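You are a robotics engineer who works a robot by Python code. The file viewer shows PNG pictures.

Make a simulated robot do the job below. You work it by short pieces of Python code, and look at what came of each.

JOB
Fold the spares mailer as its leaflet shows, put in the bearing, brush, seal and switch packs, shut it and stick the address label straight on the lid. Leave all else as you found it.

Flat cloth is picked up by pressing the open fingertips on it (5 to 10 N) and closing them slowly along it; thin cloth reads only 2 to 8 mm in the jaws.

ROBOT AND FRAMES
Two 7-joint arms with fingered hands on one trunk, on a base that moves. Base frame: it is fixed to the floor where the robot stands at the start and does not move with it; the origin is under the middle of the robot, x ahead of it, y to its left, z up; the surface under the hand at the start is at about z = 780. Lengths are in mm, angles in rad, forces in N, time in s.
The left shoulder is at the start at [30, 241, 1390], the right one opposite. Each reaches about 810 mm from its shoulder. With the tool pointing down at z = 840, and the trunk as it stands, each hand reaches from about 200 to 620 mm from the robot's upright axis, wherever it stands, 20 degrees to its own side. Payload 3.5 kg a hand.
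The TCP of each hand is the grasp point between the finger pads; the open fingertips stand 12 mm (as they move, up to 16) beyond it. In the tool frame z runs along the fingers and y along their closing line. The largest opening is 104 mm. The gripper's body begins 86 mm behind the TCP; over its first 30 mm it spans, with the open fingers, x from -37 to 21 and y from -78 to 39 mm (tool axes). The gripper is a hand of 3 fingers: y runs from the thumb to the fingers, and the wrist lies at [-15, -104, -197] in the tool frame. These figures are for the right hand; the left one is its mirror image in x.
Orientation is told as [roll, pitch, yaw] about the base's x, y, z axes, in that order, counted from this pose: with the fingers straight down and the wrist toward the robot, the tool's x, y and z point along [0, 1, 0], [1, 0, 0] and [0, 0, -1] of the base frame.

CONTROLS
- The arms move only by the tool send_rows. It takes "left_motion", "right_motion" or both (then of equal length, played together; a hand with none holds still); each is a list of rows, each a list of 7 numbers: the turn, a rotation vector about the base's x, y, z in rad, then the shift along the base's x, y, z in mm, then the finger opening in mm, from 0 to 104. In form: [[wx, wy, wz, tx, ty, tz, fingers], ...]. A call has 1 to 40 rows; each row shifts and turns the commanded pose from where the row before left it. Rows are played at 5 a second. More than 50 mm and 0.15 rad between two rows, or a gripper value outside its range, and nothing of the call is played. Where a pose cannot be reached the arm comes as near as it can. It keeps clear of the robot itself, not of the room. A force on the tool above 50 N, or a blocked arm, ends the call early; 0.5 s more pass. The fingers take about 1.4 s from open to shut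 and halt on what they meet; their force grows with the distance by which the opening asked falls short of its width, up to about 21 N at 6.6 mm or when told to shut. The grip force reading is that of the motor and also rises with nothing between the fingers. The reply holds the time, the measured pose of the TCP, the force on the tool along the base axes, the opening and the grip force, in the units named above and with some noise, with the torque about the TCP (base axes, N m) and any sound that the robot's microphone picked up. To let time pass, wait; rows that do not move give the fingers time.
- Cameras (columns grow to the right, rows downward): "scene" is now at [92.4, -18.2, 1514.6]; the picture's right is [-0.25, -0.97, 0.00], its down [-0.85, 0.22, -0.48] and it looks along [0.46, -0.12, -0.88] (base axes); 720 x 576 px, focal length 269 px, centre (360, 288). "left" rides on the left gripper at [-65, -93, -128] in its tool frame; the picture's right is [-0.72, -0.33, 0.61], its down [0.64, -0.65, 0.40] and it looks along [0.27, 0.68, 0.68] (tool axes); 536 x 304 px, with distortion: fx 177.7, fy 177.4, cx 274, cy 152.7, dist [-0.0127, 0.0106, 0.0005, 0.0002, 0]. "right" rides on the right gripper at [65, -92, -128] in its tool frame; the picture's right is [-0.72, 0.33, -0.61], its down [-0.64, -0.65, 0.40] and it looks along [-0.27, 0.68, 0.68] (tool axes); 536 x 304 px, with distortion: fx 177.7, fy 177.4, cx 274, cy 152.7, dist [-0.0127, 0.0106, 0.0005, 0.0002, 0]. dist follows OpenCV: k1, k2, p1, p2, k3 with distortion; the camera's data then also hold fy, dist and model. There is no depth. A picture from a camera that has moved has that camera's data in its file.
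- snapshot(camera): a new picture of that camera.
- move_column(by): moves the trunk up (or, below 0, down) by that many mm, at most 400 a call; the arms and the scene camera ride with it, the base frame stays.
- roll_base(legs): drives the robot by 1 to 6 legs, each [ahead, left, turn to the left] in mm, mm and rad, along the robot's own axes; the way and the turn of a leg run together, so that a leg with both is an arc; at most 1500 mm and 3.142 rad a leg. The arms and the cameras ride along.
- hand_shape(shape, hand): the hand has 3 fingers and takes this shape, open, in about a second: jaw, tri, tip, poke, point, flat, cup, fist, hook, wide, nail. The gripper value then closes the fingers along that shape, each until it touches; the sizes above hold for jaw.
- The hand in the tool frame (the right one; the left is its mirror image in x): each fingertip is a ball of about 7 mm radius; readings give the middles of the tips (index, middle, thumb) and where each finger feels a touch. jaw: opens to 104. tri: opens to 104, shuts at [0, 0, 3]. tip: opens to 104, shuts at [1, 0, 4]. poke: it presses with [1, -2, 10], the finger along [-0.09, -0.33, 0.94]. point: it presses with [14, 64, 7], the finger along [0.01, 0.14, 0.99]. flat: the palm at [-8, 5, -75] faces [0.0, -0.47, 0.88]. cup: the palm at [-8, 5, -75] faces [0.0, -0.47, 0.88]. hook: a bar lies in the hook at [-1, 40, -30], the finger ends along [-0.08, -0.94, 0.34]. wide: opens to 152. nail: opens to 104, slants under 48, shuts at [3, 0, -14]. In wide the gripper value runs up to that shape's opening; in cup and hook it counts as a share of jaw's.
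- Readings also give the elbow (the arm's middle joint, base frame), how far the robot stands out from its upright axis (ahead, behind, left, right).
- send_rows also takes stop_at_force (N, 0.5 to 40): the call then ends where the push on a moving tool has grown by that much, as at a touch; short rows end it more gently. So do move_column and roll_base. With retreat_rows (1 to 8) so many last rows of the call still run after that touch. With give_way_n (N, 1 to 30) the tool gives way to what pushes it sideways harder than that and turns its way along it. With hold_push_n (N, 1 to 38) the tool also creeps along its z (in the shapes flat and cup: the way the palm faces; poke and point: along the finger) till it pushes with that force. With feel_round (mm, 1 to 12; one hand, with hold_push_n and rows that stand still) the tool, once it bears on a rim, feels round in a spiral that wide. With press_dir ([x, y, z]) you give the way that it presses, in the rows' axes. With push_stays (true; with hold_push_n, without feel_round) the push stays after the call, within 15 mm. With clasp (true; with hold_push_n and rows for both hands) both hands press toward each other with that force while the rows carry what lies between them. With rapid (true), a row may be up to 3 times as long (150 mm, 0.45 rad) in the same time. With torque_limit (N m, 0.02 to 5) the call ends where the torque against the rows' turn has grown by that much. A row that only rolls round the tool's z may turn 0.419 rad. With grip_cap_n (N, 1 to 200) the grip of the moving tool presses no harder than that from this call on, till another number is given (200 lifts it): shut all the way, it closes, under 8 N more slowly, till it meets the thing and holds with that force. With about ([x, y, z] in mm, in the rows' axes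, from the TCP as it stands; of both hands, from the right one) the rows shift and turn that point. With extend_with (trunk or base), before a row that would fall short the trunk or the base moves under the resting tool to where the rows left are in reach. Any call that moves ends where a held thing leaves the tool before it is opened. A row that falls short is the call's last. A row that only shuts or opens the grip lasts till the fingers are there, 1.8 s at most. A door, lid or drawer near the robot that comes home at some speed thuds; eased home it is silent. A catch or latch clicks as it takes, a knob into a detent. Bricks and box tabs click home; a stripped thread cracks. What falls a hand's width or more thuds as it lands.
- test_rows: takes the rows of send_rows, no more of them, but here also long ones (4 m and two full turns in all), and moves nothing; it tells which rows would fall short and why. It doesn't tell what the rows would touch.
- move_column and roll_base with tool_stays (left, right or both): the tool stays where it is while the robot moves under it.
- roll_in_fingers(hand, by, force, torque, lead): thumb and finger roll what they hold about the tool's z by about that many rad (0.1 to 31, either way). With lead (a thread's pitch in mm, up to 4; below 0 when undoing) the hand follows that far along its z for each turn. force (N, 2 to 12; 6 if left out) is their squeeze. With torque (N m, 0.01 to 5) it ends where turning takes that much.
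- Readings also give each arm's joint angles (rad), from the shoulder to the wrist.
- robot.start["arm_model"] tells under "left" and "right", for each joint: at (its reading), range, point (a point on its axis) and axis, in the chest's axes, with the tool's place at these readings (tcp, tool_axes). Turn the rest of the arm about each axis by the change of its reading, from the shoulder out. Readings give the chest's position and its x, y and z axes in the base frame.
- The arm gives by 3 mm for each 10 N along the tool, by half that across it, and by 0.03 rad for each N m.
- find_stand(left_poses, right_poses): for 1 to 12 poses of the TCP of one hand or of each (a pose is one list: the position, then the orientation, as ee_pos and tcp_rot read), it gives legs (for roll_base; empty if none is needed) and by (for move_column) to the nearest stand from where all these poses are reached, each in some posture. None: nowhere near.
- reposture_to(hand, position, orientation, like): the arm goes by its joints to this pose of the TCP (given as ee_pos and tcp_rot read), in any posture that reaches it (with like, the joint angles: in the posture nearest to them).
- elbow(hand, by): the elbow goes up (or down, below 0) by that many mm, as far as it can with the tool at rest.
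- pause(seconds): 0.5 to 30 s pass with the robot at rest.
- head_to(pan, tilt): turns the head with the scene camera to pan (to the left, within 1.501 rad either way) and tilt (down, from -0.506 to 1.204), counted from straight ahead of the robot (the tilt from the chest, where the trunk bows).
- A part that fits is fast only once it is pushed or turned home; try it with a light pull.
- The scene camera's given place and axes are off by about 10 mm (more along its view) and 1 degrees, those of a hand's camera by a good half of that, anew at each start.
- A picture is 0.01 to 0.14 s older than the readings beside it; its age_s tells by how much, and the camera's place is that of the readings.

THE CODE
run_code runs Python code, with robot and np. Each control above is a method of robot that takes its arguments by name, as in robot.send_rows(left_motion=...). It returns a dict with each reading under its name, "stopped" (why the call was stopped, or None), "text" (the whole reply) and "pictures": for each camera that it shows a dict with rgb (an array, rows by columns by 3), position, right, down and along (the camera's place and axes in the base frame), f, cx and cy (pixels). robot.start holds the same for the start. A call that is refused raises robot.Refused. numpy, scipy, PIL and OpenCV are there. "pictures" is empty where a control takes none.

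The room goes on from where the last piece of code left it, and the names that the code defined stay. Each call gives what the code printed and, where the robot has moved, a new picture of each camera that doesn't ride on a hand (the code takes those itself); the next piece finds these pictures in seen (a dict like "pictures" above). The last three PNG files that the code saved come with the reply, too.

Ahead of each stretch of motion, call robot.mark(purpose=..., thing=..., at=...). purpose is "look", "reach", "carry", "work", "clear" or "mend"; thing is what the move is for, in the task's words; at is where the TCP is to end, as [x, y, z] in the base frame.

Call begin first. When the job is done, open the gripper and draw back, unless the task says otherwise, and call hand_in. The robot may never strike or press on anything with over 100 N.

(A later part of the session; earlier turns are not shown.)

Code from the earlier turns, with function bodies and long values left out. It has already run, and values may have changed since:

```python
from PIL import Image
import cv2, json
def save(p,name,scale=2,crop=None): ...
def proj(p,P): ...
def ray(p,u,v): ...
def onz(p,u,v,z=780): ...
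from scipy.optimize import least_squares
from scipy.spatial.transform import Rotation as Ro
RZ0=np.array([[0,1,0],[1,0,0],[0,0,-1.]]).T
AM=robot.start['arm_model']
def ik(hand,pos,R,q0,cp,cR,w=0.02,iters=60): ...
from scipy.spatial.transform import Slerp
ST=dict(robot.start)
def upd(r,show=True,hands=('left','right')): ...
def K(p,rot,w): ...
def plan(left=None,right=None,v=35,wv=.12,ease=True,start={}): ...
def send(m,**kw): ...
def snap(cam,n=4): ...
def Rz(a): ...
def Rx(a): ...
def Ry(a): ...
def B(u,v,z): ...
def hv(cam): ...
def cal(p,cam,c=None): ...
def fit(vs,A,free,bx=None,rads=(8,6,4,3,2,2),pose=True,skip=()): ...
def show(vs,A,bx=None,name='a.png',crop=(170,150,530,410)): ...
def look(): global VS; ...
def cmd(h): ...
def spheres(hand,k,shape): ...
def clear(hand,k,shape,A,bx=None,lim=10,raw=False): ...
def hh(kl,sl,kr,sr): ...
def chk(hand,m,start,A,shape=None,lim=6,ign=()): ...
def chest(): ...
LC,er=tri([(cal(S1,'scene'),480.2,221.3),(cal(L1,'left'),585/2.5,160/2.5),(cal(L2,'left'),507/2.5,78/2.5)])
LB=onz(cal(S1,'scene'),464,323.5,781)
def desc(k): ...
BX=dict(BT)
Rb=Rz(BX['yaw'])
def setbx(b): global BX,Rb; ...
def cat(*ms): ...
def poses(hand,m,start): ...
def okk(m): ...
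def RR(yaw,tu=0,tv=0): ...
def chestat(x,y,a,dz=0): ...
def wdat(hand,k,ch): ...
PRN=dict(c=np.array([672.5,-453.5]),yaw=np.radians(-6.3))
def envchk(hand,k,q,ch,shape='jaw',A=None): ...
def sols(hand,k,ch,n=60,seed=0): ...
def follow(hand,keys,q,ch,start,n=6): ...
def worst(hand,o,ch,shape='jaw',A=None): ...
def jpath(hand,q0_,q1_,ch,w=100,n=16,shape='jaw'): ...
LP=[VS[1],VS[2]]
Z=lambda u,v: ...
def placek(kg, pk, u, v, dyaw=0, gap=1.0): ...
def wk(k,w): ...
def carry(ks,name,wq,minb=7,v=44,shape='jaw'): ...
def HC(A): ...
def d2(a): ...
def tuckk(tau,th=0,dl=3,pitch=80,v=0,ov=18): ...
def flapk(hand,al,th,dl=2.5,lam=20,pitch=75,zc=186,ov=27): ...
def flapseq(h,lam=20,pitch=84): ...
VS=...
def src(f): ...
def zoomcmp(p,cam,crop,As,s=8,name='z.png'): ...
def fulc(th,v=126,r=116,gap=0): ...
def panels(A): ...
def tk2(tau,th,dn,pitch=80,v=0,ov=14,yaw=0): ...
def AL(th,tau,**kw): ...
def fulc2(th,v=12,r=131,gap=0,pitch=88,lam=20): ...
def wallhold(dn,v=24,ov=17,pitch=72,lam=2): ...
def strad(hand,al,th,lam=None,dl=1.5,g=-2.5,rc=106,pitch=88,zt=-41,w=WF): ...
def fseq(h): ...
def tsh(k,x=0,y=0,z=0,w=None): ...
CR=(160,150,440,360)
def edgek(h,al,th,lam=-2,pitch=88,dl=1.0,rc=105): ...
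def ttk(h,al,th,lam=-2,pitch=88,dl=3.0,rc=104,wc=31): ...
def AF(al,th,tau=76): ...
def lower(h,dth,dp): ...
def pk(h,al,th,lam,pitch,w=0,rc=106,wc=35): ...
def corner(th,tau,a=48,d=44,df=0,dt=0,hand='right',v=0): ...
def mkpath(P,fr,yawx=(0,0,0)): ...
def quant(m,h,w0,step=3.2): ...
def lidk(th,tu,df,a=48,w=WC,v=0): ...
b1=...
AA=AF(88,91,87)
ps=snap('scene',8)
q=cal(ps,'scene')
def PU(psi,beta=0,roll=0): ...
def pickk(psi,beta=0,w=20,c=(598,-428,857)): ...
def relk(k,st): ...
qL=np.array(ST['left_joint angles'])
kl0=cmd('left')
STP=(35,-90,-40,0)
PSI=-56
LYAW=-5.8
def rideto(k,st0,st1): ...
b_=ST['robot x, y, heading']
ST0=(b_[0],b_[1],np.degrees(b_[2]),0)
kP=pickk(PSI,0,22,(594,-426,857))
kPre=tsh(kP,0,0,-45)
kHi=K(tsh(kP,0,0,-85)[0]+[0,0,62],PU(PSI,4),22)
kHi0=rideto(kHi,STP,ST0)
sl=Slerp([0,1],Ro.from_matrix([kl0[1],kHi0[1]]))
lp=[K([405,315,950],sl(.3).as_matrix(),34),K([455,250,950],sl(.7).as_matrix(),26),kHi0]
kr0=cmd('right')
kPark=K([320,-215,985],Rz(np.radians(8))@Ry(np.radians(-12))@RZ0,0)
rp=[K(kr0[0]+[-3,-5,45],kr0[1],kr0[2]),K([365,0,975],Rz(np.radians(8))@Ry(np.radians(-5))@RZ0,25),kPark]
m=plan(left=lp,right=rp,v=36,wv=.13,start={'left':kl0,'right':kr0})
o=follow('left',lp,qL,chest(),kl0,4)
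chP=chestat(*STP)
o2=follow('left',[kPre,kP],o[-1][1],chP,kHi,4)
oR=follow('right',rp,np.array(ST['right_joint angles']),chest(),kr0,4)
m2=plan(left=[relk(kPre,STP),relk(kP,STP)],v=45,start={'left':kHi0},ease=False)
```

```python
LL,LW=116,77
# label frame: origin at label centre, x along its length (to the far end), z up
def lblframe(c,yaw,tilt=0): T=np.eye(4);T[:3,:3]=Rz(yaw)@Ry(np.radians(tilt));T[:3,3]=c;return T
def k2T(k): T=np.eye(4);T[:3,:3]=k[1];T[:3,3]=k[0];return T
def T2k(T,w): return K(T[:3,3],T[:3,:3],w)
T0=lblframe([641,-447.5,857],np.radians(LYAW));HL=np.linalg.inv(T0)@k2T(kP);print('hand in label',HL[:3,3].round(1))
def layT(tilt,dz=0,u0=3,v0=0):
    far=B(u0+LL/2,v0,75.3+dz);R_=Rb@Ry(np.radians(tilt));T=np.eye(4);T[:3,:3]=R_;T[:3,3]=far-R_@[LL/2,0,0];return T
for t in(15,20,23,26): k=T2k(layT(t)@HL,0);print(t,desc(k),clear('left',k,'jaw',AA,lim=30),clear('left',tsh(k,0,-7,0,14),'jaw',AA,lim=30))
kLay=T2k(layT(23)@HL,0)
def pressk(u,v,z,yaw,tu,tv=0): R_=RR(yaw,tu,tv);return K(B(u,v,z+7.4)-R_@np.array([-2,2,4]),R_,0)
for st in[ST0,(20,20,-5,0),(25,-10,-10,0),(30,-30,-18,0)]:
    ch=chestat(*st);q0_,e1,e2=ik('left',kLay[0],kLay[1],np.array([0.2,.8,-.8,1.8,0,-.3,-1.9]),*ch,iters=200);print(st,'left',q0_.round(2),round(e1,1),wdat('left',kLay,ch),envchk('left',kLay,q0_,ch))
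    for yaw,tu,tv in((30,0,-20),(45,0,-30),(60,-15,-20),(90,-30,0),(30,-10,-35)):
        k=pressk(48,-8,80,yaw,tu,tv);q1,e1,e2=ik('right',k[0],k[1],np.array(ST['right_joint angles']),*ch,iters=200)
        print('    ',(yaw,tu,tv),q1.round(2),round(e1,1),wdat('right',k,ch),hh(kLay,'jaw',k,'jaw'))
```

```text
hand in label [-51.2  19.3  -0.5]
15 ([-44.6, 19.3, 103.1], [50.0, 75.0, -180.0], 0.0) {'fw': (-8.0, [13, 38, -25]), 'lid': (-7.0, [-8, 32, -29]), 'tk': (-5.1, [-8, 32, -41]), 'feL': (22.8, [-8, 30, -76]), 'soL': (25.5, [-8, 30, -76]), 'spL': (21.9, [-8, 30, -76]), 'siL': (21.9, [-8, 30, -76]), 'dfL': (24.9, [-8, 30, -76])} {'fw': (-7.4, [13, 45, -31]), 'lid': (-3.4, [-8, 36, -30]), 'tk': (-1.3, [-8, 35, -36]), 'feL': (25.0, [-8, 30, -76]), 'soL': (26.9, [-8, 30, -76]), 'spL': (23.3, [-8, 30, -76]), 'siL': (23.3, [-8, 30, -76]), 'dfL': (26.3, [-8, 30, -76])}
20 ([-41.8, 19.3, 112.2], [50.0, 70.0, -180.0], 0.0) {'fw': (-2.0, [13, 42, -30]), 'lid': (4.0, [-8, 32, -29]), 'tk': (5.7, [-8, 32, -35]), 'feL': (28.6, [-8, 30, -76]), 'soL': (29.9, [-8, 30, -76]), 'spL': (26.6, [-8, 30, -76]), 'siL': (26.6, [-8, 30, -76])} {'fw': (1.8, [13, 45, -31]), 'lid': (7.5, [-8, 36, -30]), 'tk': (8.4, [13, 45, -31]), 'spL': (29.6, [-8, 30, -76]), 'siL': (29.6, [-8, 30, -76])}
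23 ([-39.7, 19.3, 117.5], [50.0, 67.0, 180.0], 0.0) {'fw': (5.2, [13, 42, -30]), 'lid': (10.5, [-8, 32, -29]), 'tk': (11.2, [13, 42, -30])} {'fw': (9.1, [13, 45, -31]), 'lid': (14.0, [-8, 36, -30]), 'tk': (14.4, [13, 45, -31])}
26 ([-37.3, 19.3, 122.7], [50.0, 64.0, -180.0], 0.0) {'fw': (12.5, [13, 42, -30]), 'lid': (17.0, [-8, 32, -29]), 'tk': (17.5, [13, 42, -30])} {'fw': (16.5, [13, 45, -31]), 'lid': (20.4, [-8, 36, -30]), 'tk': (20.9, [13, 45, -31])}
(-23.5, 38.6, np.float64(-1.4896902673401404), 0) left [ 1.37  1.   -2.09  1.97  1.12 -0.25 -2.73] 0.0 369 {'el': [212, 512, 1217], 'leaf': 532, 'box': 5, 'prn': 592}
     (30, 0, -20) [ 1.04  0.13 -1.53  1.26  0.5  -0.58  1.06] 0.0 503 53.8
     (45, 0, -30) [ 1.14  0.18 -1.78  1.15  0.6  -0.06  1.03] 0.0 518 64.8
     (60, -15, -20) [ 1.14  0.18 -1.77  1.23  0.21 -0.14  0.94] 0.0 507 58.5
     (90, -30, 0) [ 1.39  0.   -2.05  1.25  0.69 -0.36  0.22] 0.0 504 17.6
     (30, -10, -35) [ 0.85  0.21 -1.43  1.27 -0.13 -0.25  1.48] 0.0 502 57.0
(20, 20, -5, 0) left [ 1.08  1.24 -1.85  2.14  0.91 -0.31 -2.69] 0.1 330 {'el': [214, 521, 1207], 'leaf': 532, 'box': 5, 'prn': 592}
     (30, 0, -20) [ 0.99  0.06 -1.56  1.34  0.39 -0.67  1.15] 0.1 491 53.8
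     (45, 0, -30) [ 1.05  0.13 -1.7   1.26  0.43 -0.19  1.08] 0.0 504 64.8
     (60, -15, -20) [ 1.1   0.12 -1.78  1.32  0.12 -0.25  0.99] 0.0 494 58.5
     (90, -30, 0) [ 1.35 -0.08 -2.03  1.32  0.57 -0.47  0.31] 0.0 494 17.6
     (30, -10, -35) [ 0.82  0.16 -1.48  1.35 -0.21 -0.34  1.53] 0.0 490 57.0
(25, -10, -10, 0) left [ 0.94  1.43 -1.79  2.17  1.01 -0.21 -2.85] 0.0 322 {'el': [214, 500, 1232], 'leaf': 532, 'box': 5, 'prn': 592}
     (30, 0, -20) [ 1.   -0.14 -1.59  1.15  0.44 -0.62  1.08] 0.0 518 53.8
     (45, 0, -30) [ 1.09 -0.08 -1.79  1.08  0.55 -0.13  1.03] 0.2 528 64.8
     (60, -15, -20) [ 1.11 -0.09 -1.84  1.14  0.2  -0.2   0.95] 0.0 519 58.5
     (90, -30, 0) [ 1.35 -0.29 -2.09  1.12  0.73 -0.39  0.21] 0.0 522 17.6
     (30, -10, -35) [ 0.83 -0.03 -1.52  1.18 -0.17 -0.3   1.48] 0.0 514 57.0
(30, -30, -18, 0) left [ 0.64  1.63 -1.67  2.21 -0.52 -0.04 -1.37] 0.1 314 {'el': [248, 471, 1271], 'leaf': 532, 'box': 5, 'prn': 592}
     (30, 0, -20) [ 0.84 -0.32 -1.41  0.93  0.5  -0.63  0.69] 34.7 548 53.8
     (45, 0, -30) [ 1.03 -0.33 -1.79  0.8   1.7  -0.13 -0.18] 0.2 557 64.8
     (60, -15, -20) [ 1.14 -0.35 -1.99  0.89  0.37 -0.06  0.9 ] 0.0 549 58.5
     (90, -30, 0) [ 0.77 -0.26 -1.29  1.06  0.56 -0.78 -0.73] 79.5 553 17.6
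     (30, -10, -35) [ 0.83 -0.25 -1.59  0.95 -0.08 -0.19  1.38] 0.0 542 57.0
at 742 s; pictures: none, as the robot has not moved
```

```python
def torow(k0,k1): return [*Ro.from_matrix(k1[1]@k0[1].T).as_rotvec(),*(k1[0]-k0[0]),k1[2]]
def rowsof(h,k0,ks):
    o=[]
    for k in ks: o.append([float(x) for x in torow(k0,k)]);k0=k
    return {h+'_motion':o}
def setup(psi,stp,stl):
    kP=pickk(psi,0,22,(594,-426,857));kPre=tsh(kP,0,0,-45);kHi=K(tsh(kP,0,0,-70)[0]+[0,0,85],PU(psi,8),22);kHi0=rideto(kHi,stp,ST0)
    HL=np.linalg.inv(T0)@k2T(kP);kLay=T2k(layT(23)@HL,0);kAb=T2k(layT(20,35)@HL,0)
    return kP,kPre,kHi,kHi0,kLay,kAb
for psi in(-48,-56):
  kP,kPre,kHi,kHi0,kLay,kAb=setup(psi,STP,ST0)
  for seed in([.6,.5,-1.0,1.5,0,-.6,-1.9],[.8,.6,-1.4,1.5,0,-.6,-1.6]):
    q1,e1,_=ik('left',kHi0[0],kHi0[1],np.array(seed),*chest(),iters=200);o=jpath('left',qL,q1,chest(),22,16)
    off=kl0[0]-o[0][0][0];ks=[K(k[0]+off*(1-i/16),k[1],40-18*i/16) for i,(k,_,_) in enumerate(o)][1:-1]+[kHi0]
    print(psi,q1.round(2),'path',[k[0].round().tolist() for k in ks[3::4]],min(envchk('left',k,q_,chest())['box'] for k,q_,_ in o))
    for stl in(ST0,(-50,20,-6,0)):
        m=rowsof('left',kl0,ks+[relk(kPre,STP),relk(kP,STP),relk(kHi,STP),relk(kAb,stl),relk(kLay,stl),relk(tsh(kLay,0,-8,-50),stl)]);print('   ',stl[0],end=' ');okk(m)
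```

```text
-48 [ 0.78  0.48 -1.15  1.74  0.17 -1.18 -2.09] path [[491.0, 303.0, 927.0], [556.0, 258.0, 926.0], [574.0, 196.0, 929.0], [551.0, 136.0, 942.0]] 23
    -23.5 22 rows: left hand would fall short: row 15, 16, 17, 18, 19, 20, 21, 22 (row 15: the arm would meet the other arm; short by 10.0 mm and 0.087 rad; another posture of the arm reaches the last pose; with extend_with the robot looks for a place from which the rows are in reach)
    -50 22 rows: left hand would fall short: row 15, 16, 17, 18, 19, 20 (row 15: the arm would meet the other arm; short by 10.0 mm and 0.087 rad; another posture of the arm reaches the last pose; with extend_with the robot looks for a place from which the rows are in reach)
-48 [ 1.05  0.54 -1.51  1.74  0.26 -1.12 -1.81] path [[489.0, 286.0, 926.0], [553.0, 225.0, 925.0], [569.0, 165.0, 927.0], [551.0, 136.0, 942.0]] 29
    -23.5 22 rows: left hand would fall short: row 15, 16, 17, 18, 19, 20, 21, 22 (row 15: the arm would meet the other arm; short by 7.0 mm and 0.122 rad; another posture of the arm reaches the last pose; with extend_with the robot looks for a place from which the rows are in reach)
    -50 22 rows: left hand would fall short: row 15, 16, 17, 18, 19, 20 (row 15: the arm would meet the other arm; short by 7.0 mm and 0.122 rad; another posture of the arm reaches the last pose; with extend_with the robot looks for a place from which the rows are in reach)
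-56 [ 0.84  0.6  -1.21  1.76  0.29 -1.02 -2.18] path [[489.0, 304.0, 938.0], [554.0, 260.0, 942.0], [574.0, 202.0, 941.0], [553.0, 146.0, 942.0]] 34
    -23.5 22 rows: left hand would fall short: row 17, 18, 19 (row 17: the arm would meet the other arm; short by 70.0 mm and 0.105 rad; another posture of the arm reaches the last pose; with extend_with the robot looks for a place from which the rows are in reach)
    -50 22 rows: left hand would fall short: row 17, 18, 19, 22 (row 17: the arm would meet the other arm; short by 70.0 mm and 0.105 rad; another posture of the arm reaches the last pose; with extend_with the robot looks for a place from which the rows are in reach)
-56 [ 1.11  0.64 -1.58  1.76  0.32 -0.95 -1.9 ] path [[485.0, 285.0, 936.0], [548.0, 224.0, 940.0], [567.0, 169.0, 940.0], [553.0, 146.0, 942.0]] 34
    -23.5 22 rows: left hand would fall short: row 17, 18, 19 (row 17: the arm would meet the other arm; short by 70.0 mm and 0.105 rad; another posture of the arm reaches the last pose; with extend_with the robot looks for a place from which the rows are in reach)
    -50 22 rows: left hand would fall short: row 17, 18, 19, 22 (row 17: the arm would meet the other arm; short by 70.0 mm and 0.105 rad; another posture of the arm reaches the last pose; with extend_with the robot looks for a place from which the rows are in reach)
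at 742 s; pictures: scene
```

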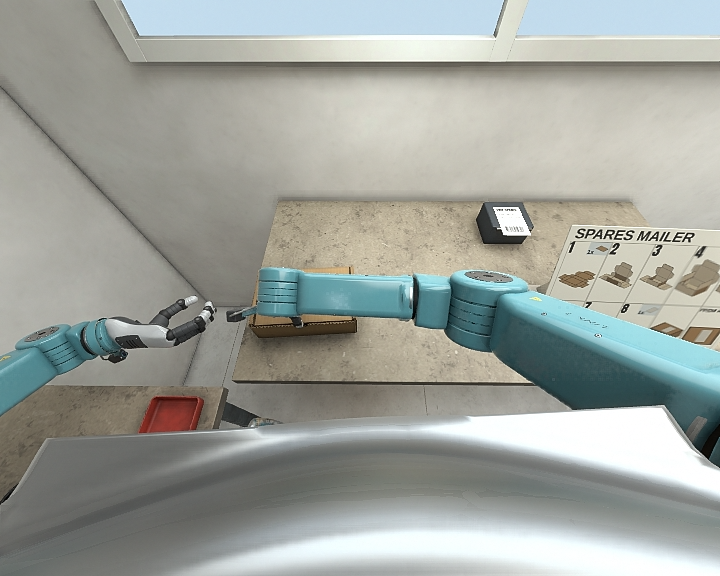

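```python
RP=RR(35,-5,-25);kPark=K([365,-70,965],RP,0)
slr=Slerp([0,1],Ro.from_matrix([kr0[1],RP]))
rp=[K(kr0[0]+[0,-3,28],kr0[1],kr0[2]),K([380,85,940],slr(.35).as_matrix(),30),kPark]
mr=plan(right=rp,v=36,wv=.13,start={'right':kr0});print(len(mr['right_motion']));okk(mr)
oR=follow('right',rp,np.array(ST['right_joint angles']),chest(),kr0,4);print(oR[-1][1].round(2),envchk('right',rideto(kPark,ST0,STP),oR[-1][1],chestat(*STP)),rideto(kPark,ST0,STP)[0].round())
def both(ml,mr):
    a,b=list(ml['left_motion']),list(mr['right_motion']);n=max(len(a),len(b))
    a+=[[0,0,0,0,0,0,a[-1][6]]]*(n-len(a));b+=[[0,0,0,0,0,0,b[-1][6]]]*(n-len(b));return {'left_motion':a,'right_motion':b}
for psi in(-48,-54):
  kP,kPre,kHi,kHi0,kLay,kAb=setup(psi,STP,ST0)
  for seed in([.6,.5,-1.0,1.5,0,-.6,-1.9],[.8,.6,-1.4,1.5,0,-.6,-1.6]):
    q1,e1,_=ik('left',kHi0[0],kHi0[1],np.array(seed),*chest(),iters=200);o=jpath('left',qL,q1,chest(),22,16)
    off=kl0[0]-o[0][0][0];ks=[K(k[0]+off*(1-i/16),k[1],40-18*i/16) for i,(k,_,_) in enumerate(o)][1:-1]+[kHi0]
    print(psi,q1.round(2))
    for stl in(ST0,(-50,20,-6,0)):
        m=both(rowsof('left',kl0,ks+[relk(kPre,STP),relk(kP,STP),relk(kHi,STP),relk(kAb,stl),relk(kLay,stl),relk(tsh(kLay,0,-8,-50),stl)]),mr);print('   ',stl[0],end=' ');okk(m)
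```

```text
9
9 rows: every row is in reach
[ 0.97  1.06 -1.48  2.22  0.38 -0.47  1.09] {'el': [-142, -581, 1175], 'leaf': 74, 'box': 454, 'prn': 311} [ 271. -417.  965.]
-48 [ 0.78  0.48 -1.15  1.74  0.17 -1.18 -2.09]
    -23.5 22 rows: every row is in reach
    -50 22 rows: every row is in reach
-48 [ 1.05  0.54 -1.51  1.74  0.26 -1.12 -1.81]
    -23.5 22 rows: every row is in reach
    -50 22 rows: every row is in reach
-54 [ 0.82  0.57 -1.19  1.76  0.26 -1.06 -2.16]
    -23.5 22 rows: every row is in reach
    -50 22 rows: every row is in reach
-54 [ 1.09  0.62 -1.56  1.76  0.3  -0.99 -1.88]
    -23.5 22 rows: every row is in reach
    -50 22 rows: every row is in reach
at 742 s; pictures: scene
```

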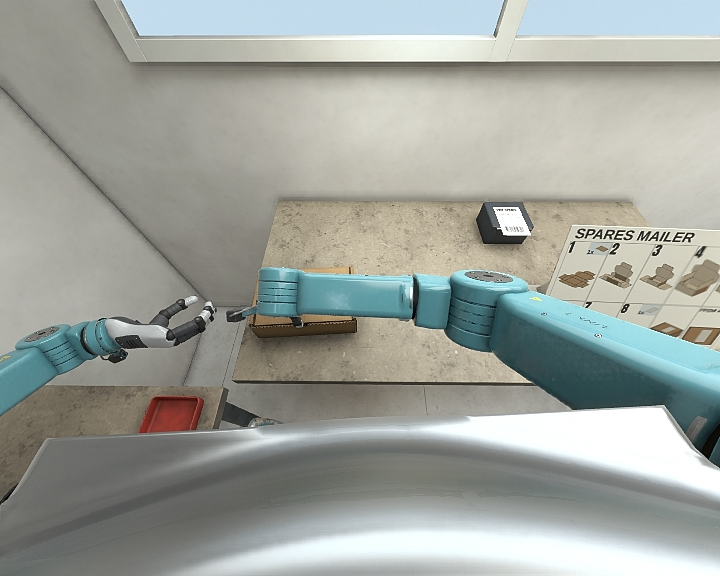

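```python
PSI=-50;kP,kPre,kHi,kHi0,kLay,kAb=setup(PSI,STP,ST0)
kPark=K([345,-70,980],RP,0);rp[-1]=kPark
q1,e1,_=ik('left',kHi0[0],kHi0[1],np.array([.7,.55,-1.2,1.5,0,-.6,-1.75]),*chest(),iters=200);o=jpath('left',qL,q1,chest(),22,8)
off=kl0[0]-o[0][0][0];ks=[K(k[0]+off*(1-i/8)+[0,0,10*np.sin(np.pi*i/8)],k[1],40-18*i/8) for i,(k,_,_) in enumerate(o)][1:-1]+[kHi0]
ml=plan(left=ks,v=36,wv=.135,start={'left':kl0});mr=plan(right=rp,v=32,wv=.12,start={'right':kr0});m=both(ml,mr)
print([hh(a,'jaw',b,'jaw') for a,b in zip(poses('left',m,kl0),poses('right',m,kr0))]);chk('left',m,kl0,AA,'jaw',lim=25);chk('right',m,kr0,AA,'jaw',lim=10)
qRp=follow('right',rp,np.array(ST['right_joint angles']),chest(),kr0,4)[-1][1]
for f in np.linspace(0,1,7):
    st=tuple(np.array(ST0)+f*(np.array(STP)-np.array(ST0)));ch=chestat(*st)
    print(round(f,2),envchk('right',rideto(kPark,ST0,st),qRp,ch),envchk('left',rideto(kHi0,ST0,st),q1,ch))
if okk(m):
    robot.mark(purpose='reach',thing='address label',at=kHi0[0].tolist())
    send(m,grip_cap_n=200);print(ST['left_joint angles'],ST['right_joint angles'],ST['left_elbow'],ST['right_elbow'],ST['stands out'])
    look();A1,b1=fit(VS,AA,['lid'],rads=(5,4,3,2,2));show(VS,A1,b1,crop=CR)
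```

```text
[104.3, 129.9, 138.4, 151.8, 169.5, 191.8, 209.8, 230.9, 254.3, 258.0, 249.3, 237.5, 219.4, 202.4, 188.0, 174.4, 169.3]
0.0 {'el': [134, -463, 1182], 'leaf': 204, 'box': 146, 'prn': 411} {'el': [243, 406, 1107], 'leaf': 500, 'box': 34, 'prn': 520}
0.17 {'el': [86, -499, 1182], 'leaf': 187, 'box': 190, 'prn': 369} {'el': [292, 353, 1107], 'leaf': 431, 'box': 36, 'prn': 433}
0.33 {'el': [38, -528, 1182], 'leaf': 156, 'box': 240, 'prn': 333} {'el': [337, 295, 1107], 'leaf': 360, 'box': 53, 'prn': 348}
0.5 {'el': [-11, -551, 1182], 'leaf': 117, 'box': 293, 'prn': 311} {'el': [378, 233, 1107], 'leaf': 289, 'box': 105, 'prn': 265}
0.67 {'el': [-60, -568, 1182], 'leaf': 81, 'box': 346, 'prn': 306} {'el': [415, 169, 1107], 'leaf': 218, 'box': 175, 'prn': 188}
0.83 {'el': [-108, -577, 1182], 'leaf': 77, 'box': 398, 'prn': 315} {'el': [446, 101, 1107], 'leaf': 147, 'box': 190, 'prn': 124}
1.0 {'el': [-154, -581, 1182], 'leaf': 96, 'box': 448, 'prn': 333} {'el': [472, 32, 1107], 'leaf': 78, 'box': 194, 'prn': 81}
17 rows: every row is in reach
t 745.8 stopped: None
  left [550.4, 137.9, 940.6] [-0.024, 1.431, 2.913] F [0.6, 0.3, 0.3] T [0.03, -0.05, 0.05] w 21.3 g 0.0
  right [345.9, -69.2, 981.3] [0.307, -0.307, 0.563] F [0.6, -0.2, -0.7] T [0.06, 0.01, 0.0] w 0.0 g 20.8
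  > left joints allow a turn about the tool's z of: [2.443, -3.665]
  > right joints allow a turn about the tool's z of: [2.094, -5.411]
[1.534, 0.454, -2.155, 1.745, 0.349, -0.935, -1.321] [0.976, 1.098, -1.47, 2.316, 0.391, -0.539, 1.103] [309.8, 376.6, 1234.8] [138.6, -460.5, 1181.0] [590.0, 240.0, 424.0, 558.0]
fit [437.94 147.68 781.  ] -0.0112 {'lid': 96.0} [49, 362, 272] 0.73
at 746 s; pictures: scene, left.png, right.png, scene.png
```

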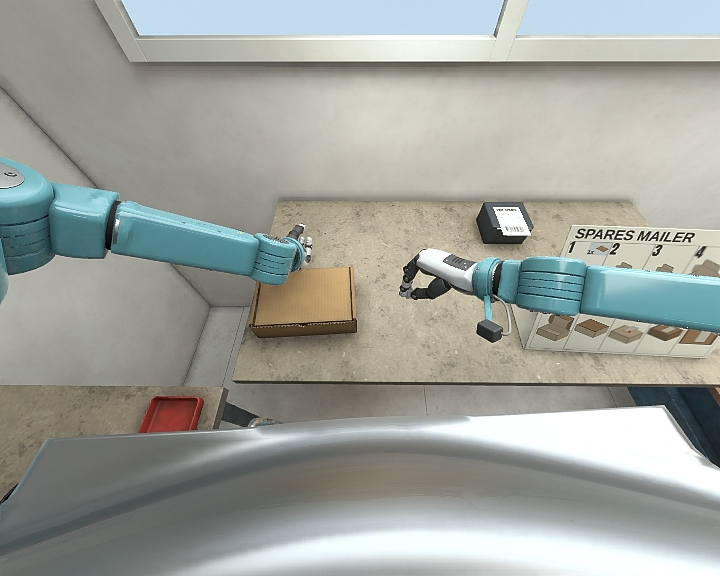

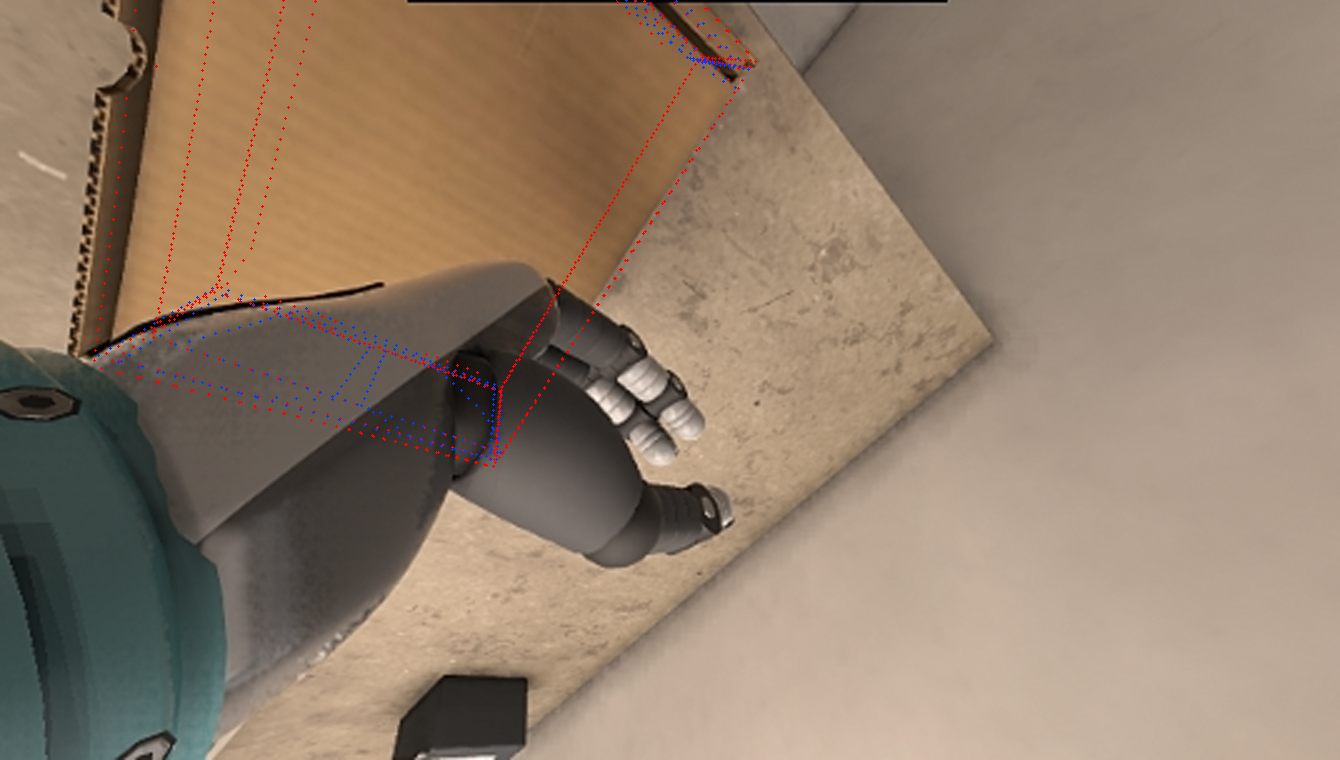

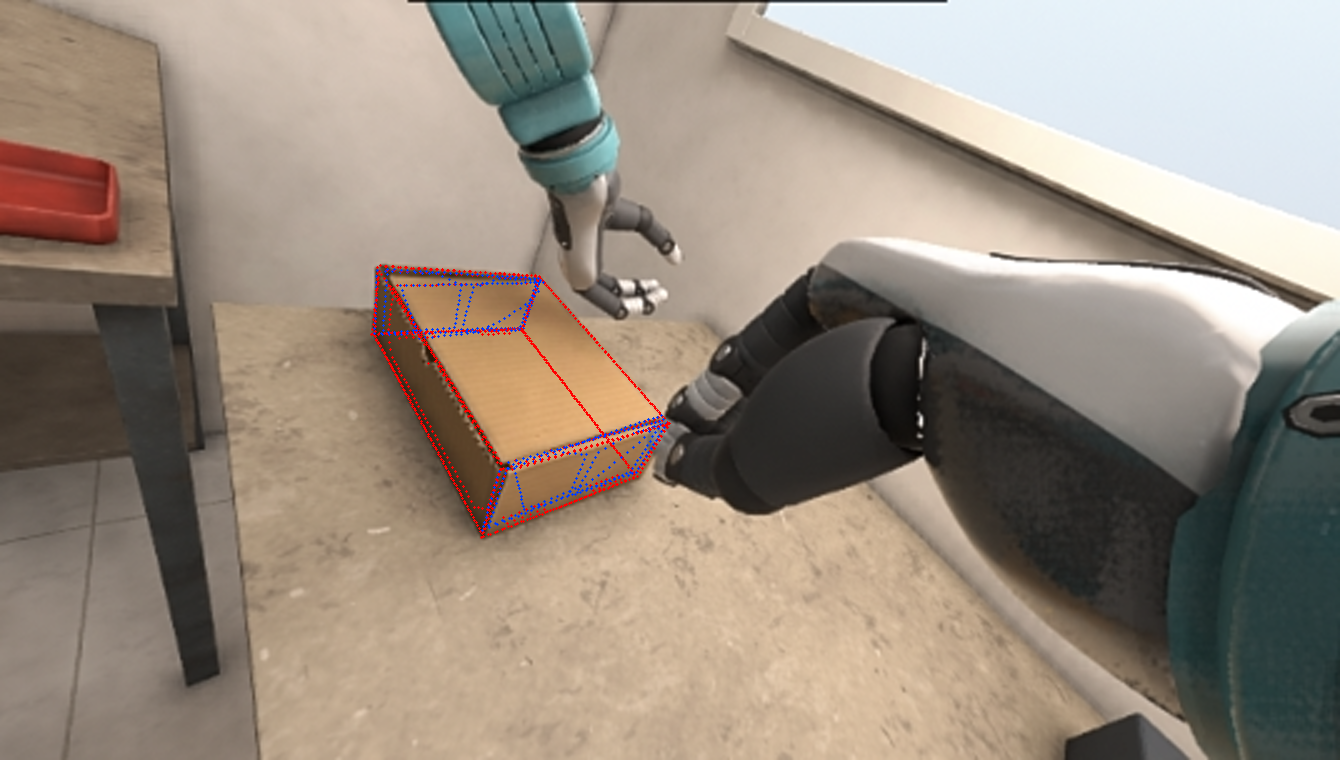

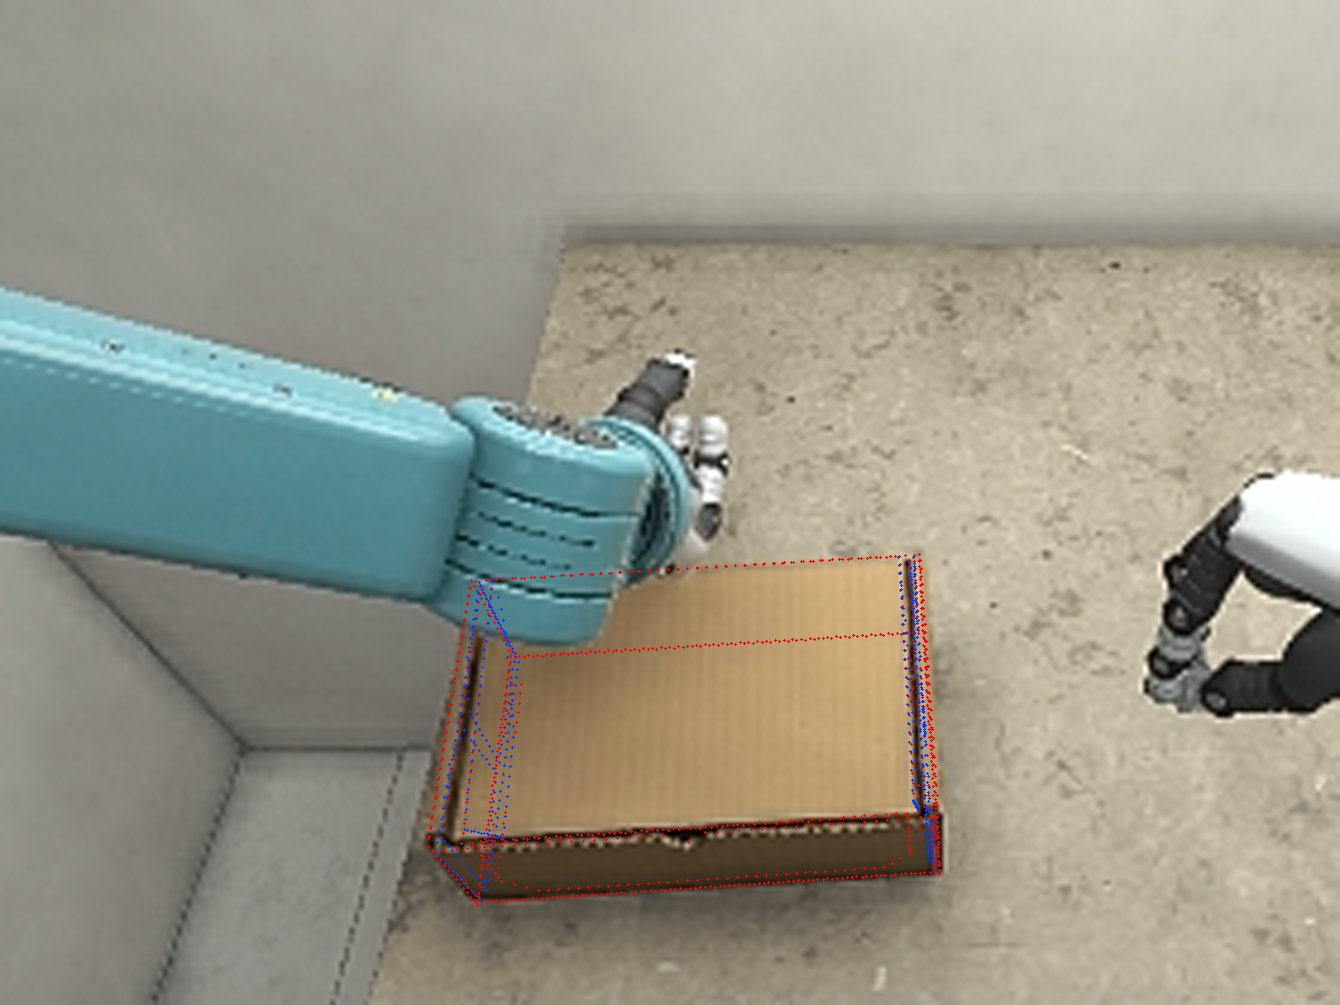

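```python
def legto(x,y,a):
    b=ST['robot x, y, heading'];d=np.radians(a)-b[2];v=Rz(-(b[2]+d/2))@np.array([x-b[0],y-b[1],0]);f=(d/2)/np.sin(d/2) if abs(d)>1e-3 else 1
    return [float(v[0]*f),float(v[1]*f),float(d)]
BXs=dict(BX);lg=legto(*STP[:3]);print(lg)
robot.mark(purpose='reach',thing='address label',at=kHi[0].tolist())
upd(robot.roll_base(legs=[lg]));print(ST['robot x, y, heading'])
look()
for (p,c) in VS:
    q=cal(p,c);im=cv2.resize(p['rgb'],None,fx=2.5,fy=2.5,interpolation=cv2.INTER_CUBIC) if c!='scene' else None
    W=np.array([(T0@[sx*LL/2,sy*LW/2,0,1])[:3] for sx,sy in((-1,1),(-1,-1),(1,-1),(1,1))]);print(c,proj(q,W).round(1).tolist())
    if im is not None: Image.fromarray(im).save(c+'.png')
```

```text
[102.13455101363898, -101.34477327791195, -0.6721317007977318]
t 748.1 stopped: None
  left [546.0, -364.8, 941.7] [-0.005, 1.432, 2.265] F [0.0, 0.2, 0.3] T [-0.01, 0.01, -0.02] w 21.3 g 0.1
  right [255.6, -400.9, 980.7] [0.305, -0.305, -0.109] F [-0.2, 0.2, 0.4] T [0.0, -0.02, -0.03] w 0.0 g 21.0
[35.9, -86.4, -0.701]
left [[288.1, 156.1], [283.2, 190.7], [340.8, 181.8], [354.2, 149.2]]
right [[266.5, 137.3], [289.8, 150.1], [293.5, 135.2], [274.1, 124.4]]
scene [[311.1, 241.5], [334.2, 229.3], [312.6, 207.3], [290.3, 218.1]]
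at 748 s; pictures: scene, left.png, right.png
```

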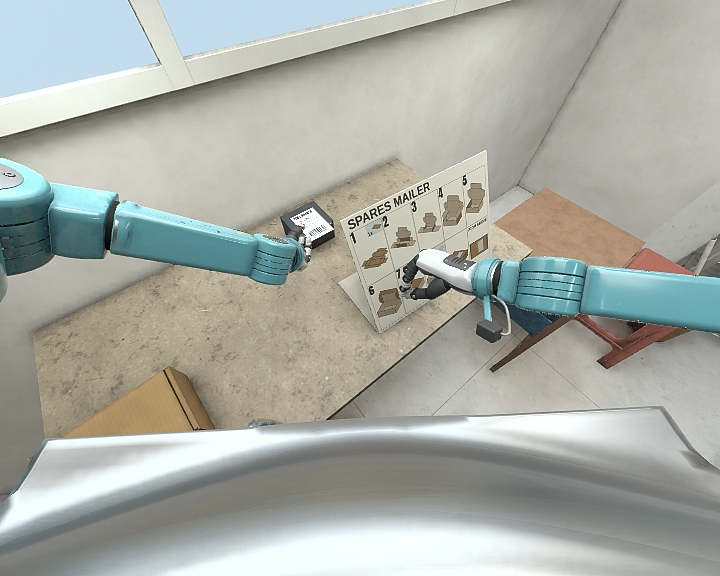

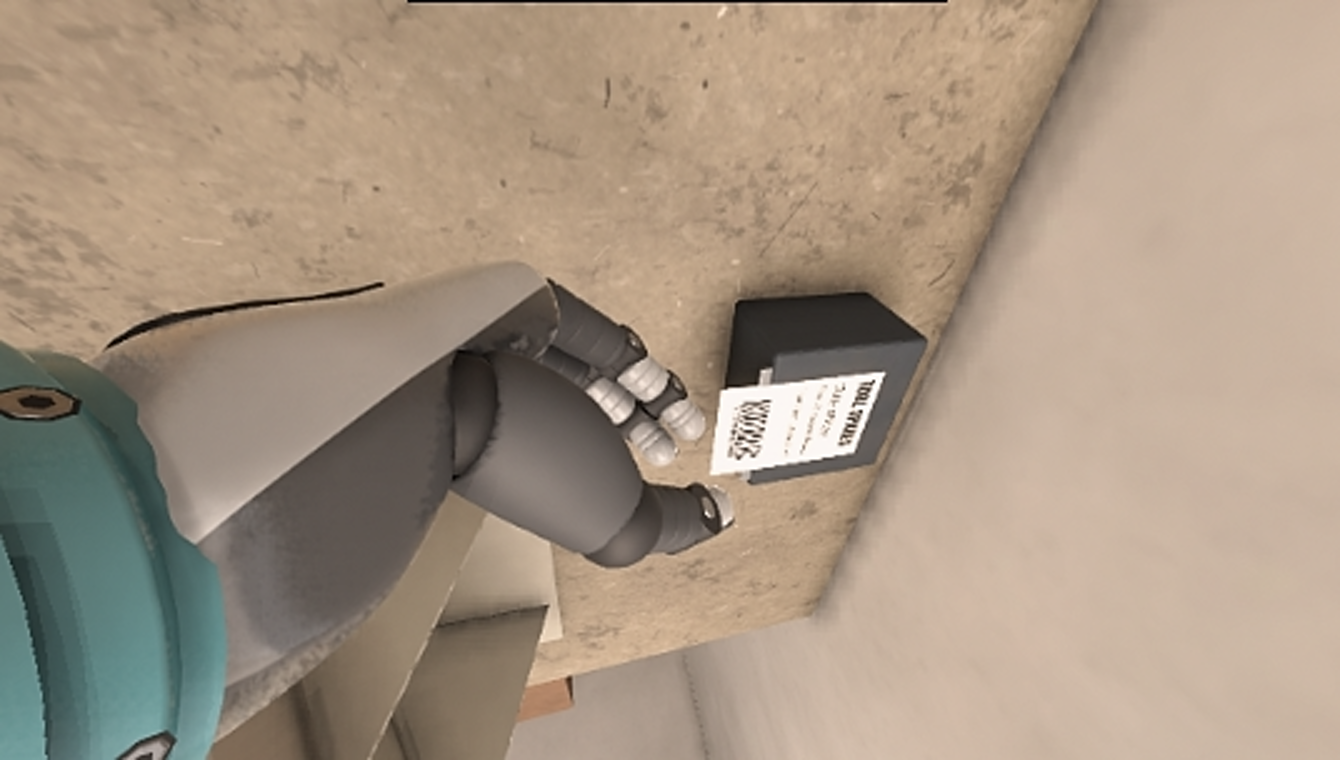

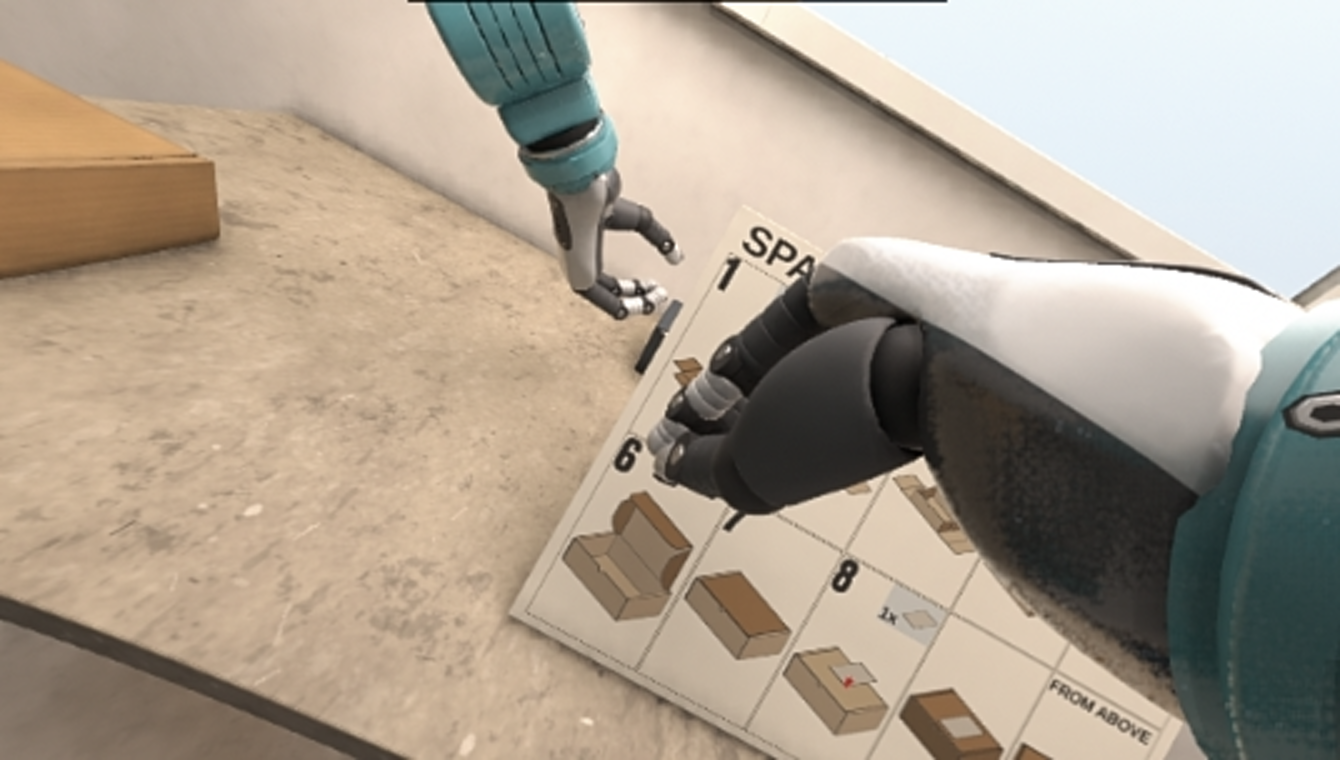

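```python
save(VS[0][0],'z1.png',10,(270,130,380,205));save(VS[2][0],'z2.png',12,(275,195,350,255))
pr=snap('right',10);save(pr,'z3.png',6,(300,215,480,304))
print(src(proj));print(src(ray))
```

```text
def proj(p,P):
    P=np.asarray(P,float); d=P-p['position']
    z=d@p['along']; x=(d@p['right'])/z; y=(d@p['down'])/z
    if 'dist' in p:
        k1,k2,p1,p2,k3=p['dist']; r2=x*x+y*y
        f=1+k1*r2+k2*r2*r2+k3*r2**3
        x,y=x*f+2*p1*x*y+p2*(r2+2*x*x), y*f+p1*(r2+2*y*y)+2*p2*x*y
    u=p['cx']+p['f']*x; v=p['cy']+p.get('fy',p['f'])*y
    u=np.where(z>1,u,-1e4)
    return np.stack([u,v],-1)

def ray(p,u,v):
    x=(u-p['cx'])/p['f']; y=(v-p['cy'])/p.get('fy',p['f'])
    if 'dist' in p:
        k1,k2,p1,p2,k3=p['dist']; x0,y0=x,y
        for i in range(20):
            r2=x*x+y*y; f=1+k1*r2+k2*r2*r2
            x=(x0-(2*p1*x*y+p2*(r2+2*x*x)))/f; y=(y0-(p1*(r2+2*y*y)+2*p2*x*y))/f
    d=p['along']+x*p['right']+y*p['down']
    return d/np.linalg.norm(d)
at 748 s; pictures: z1.png, z2.png, z3.png
```

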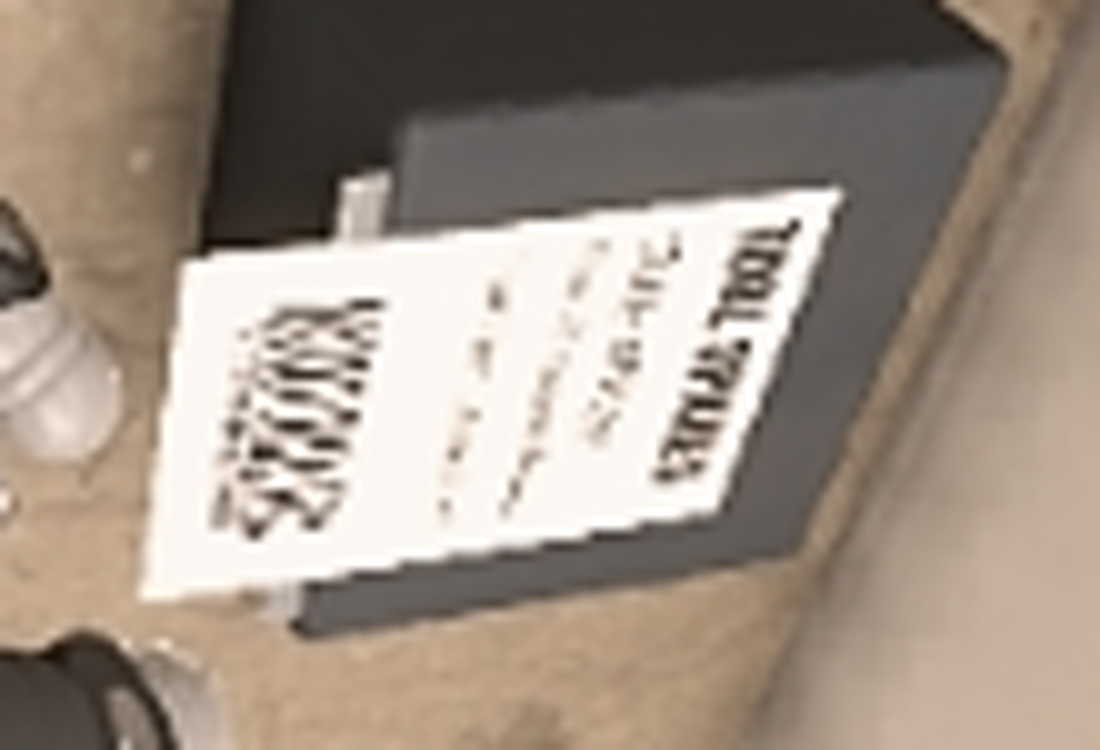

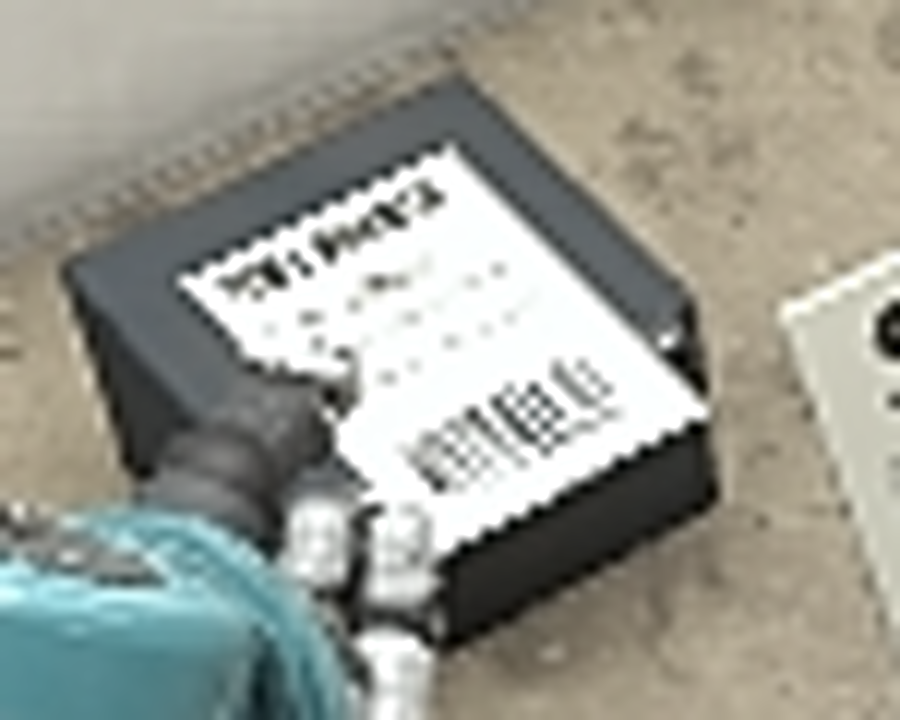

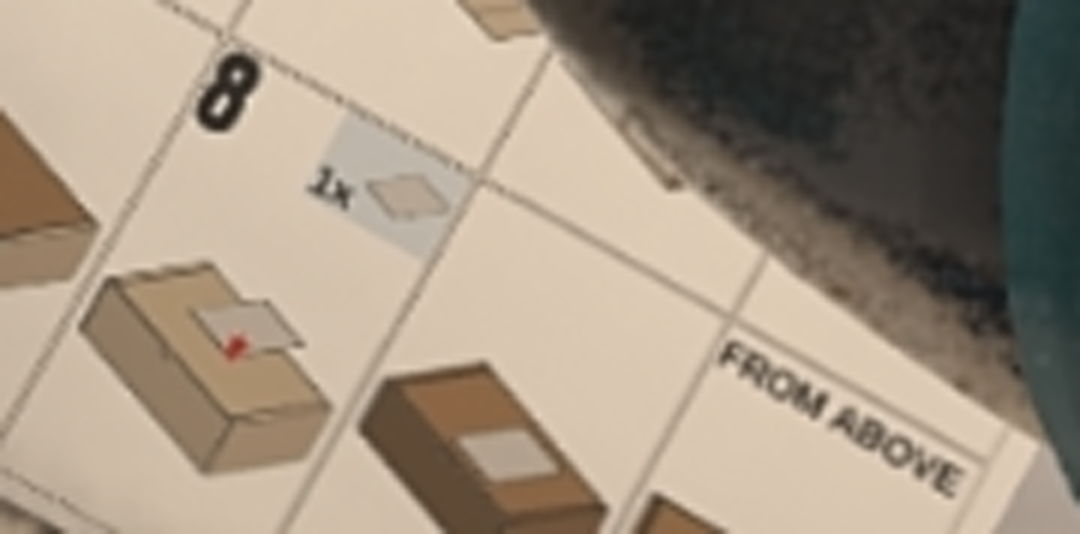

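```python
CS_=[(-1,1),(-1,-1),(1,-1),(1,1)]  # FL FR BR BL
obs=[(cal(VS[0][0],'left'),[(270+u/10,130+v/10) for u,v in((184,262),(142,603),(718,511),(844,186))],1.),
     (cal(VS[2][0],'scene'),[None]+[(275+u/12,195+v/12) for u,v in((710,411),(453,143),(178,279))],.6),
     (cal(ps,'scene'),[(462+u/12,190+v/12) for u,v in((494,545),(830,548),(680,205),(368,203))],.4)]
def lcorn(x): return np.array([(lblframe(x[:3],x[3]/100,x[6] if len(x)>6 else 0)@[sx*x[4]/2,sy*x[5]/2,0,1])[:3] for sx,sy in CS_])
def rs(x): return np.concatenate([w*(proj(q,lcorn(x)[i])-uv) for q,U,w in obs for i,uv in enumerate(U) if uv is not None])
f=least_squares(rs,np.r_[641,-447,857,-10,116,77.]);print(f.x.round(1),np.abs(f.fun).max().round(2));print(lcorn(f.x).round(1))
f2=least_squares(rs,np.r_[f.x,0]);print(f2.x.round(1),np.abs(f2.fun).max().round(2))
q=obs[0][0];print('bar',[onz(q,270+u/10,130+v/10,f.x[2]-1).round(1) for u,v in((343,182),(388,173),(336,240),(262,600),(275,618))])
print('printer top',[onz(q,270+u/10,130+v/10,f.x[2]-2).round(1) for u,v in((403,125),(1005,62),(795,555),(295,632))])
print('foot',onz(q,737/2.5,301/2.5,781).round(1),onz(q,868/2.5,292/2.5,781).round(1))
```

```text
[ 643.8 -449.9  854.    -8.9  117.3   77.5] 0.31
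[[ 588.8 -406.2  854. ]
 [ 582.  -483.3  854. ]
 [ 698.8 -493.7  854. ]
 [ 705.7 -416.5  854. ]]
[ 643.7 -449.9  854.    -8.4  116.7   77.6   -0.5] 0.28
bar [array([ 614.4, -397.2,  853. ]), array([ 621.7, -397. ,  853. ]), array([ 614. , -408.4,  853. ]), array([ 605.7, -491.2,  853. ]), array([ 608.5, -497.2,  853. ])]
printer top [array([ 623.8, -389.1,  852. ]), array([ 731.9, -398.1,  852. ]), array([ 723. , -516.2,  852. ]), array([ 613.3, -504. ,  852. ])]
foot [ 624.3 -387.1  781. ] [ 733.1 -396.5  781. ]
at 748 s; pictures: none, as the robot has not moved
```

```python
LL,LW=117.2,77.5;T0=lblframe(f.x[:3],f.x[3]/100);LYAW=np.degrees(f.x[3]/100)
kP=pickk(PSI,0,22,(T0@[-46.3,15,0,1])[:3]);kPre=tsh(kP,0,0,-32);k0=cmd('left')
kMid=K(tsh(kP,0,0,-58)[0]+[0,0,22],PU(PSI,2),22)
m=plan(left=[kMid,kPre],v=20,start={'left':k0})
o=follow('left',[kMid,kPre,kP],np.array(ST['left_joint angles']),chest(),k0,3);print([envchk('left',k,q_,chest()) for k,q_,_ in o[2::3]])
if okk(cat(m,plan(left=[kP],start={'left':kPre}))):
    robot.mark(purpose='reach',thing='address label',at=kP[0].tolist())
    send(m);pl=hv('left');ps2=snap('scene')
    im=cv2.resize(pl['rgb'],None,fx=2.5,fy=2.5,interpolation=cv2.INTER_CUBIC)
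    for u,v in proj(cal(pl,'left'),lcorn(f.x))*2.5: cv2.circle(im,(int(u),int(v)),3,(255,0,0),-1)
    Image.fromarray(im).save('left.png');print(proj(cal(pl,'left'),lcorn(f.x)).round(1))
    save(pl,'z1.png',7,(250,120,430,250))
```

```text
[{'el': [484, -43, 1171], 'leaf': 91, 'box': 233, 'prn': 26}, {'el': [465, -60, 1149], 'leaf': 82, 'box': 225, 'prn': 9}, {'el': [452, -80, 1146], 'leaf': 69, 'box': 238, 'prn': 7}]
8 rows: every row is in reach
t 749.8 stopped: None
  left [575.7, -403.9, 853.1] [-1.769, 1.569, 0.497] F [0.7, 0.3, 0.2] T [0.0, 0.03, 0.04] w 21.3 g 0.2
  right [255.6, -401.0, 981.3] [0.305, -0.305, -0.111] F [-0.3, -0.1, -0.3] T [0.01, 0.03, -0.03] w 0.0 g 20.9
  > left joints allow a turn about the tool's z of: [1.222, -1.571]
[[287.8 183.2]
 [279.9 221.1]
 [353.6 198.3]
 [378.1 161.2]]
at 750 s; pictures: scene, left.png, z1.png
```

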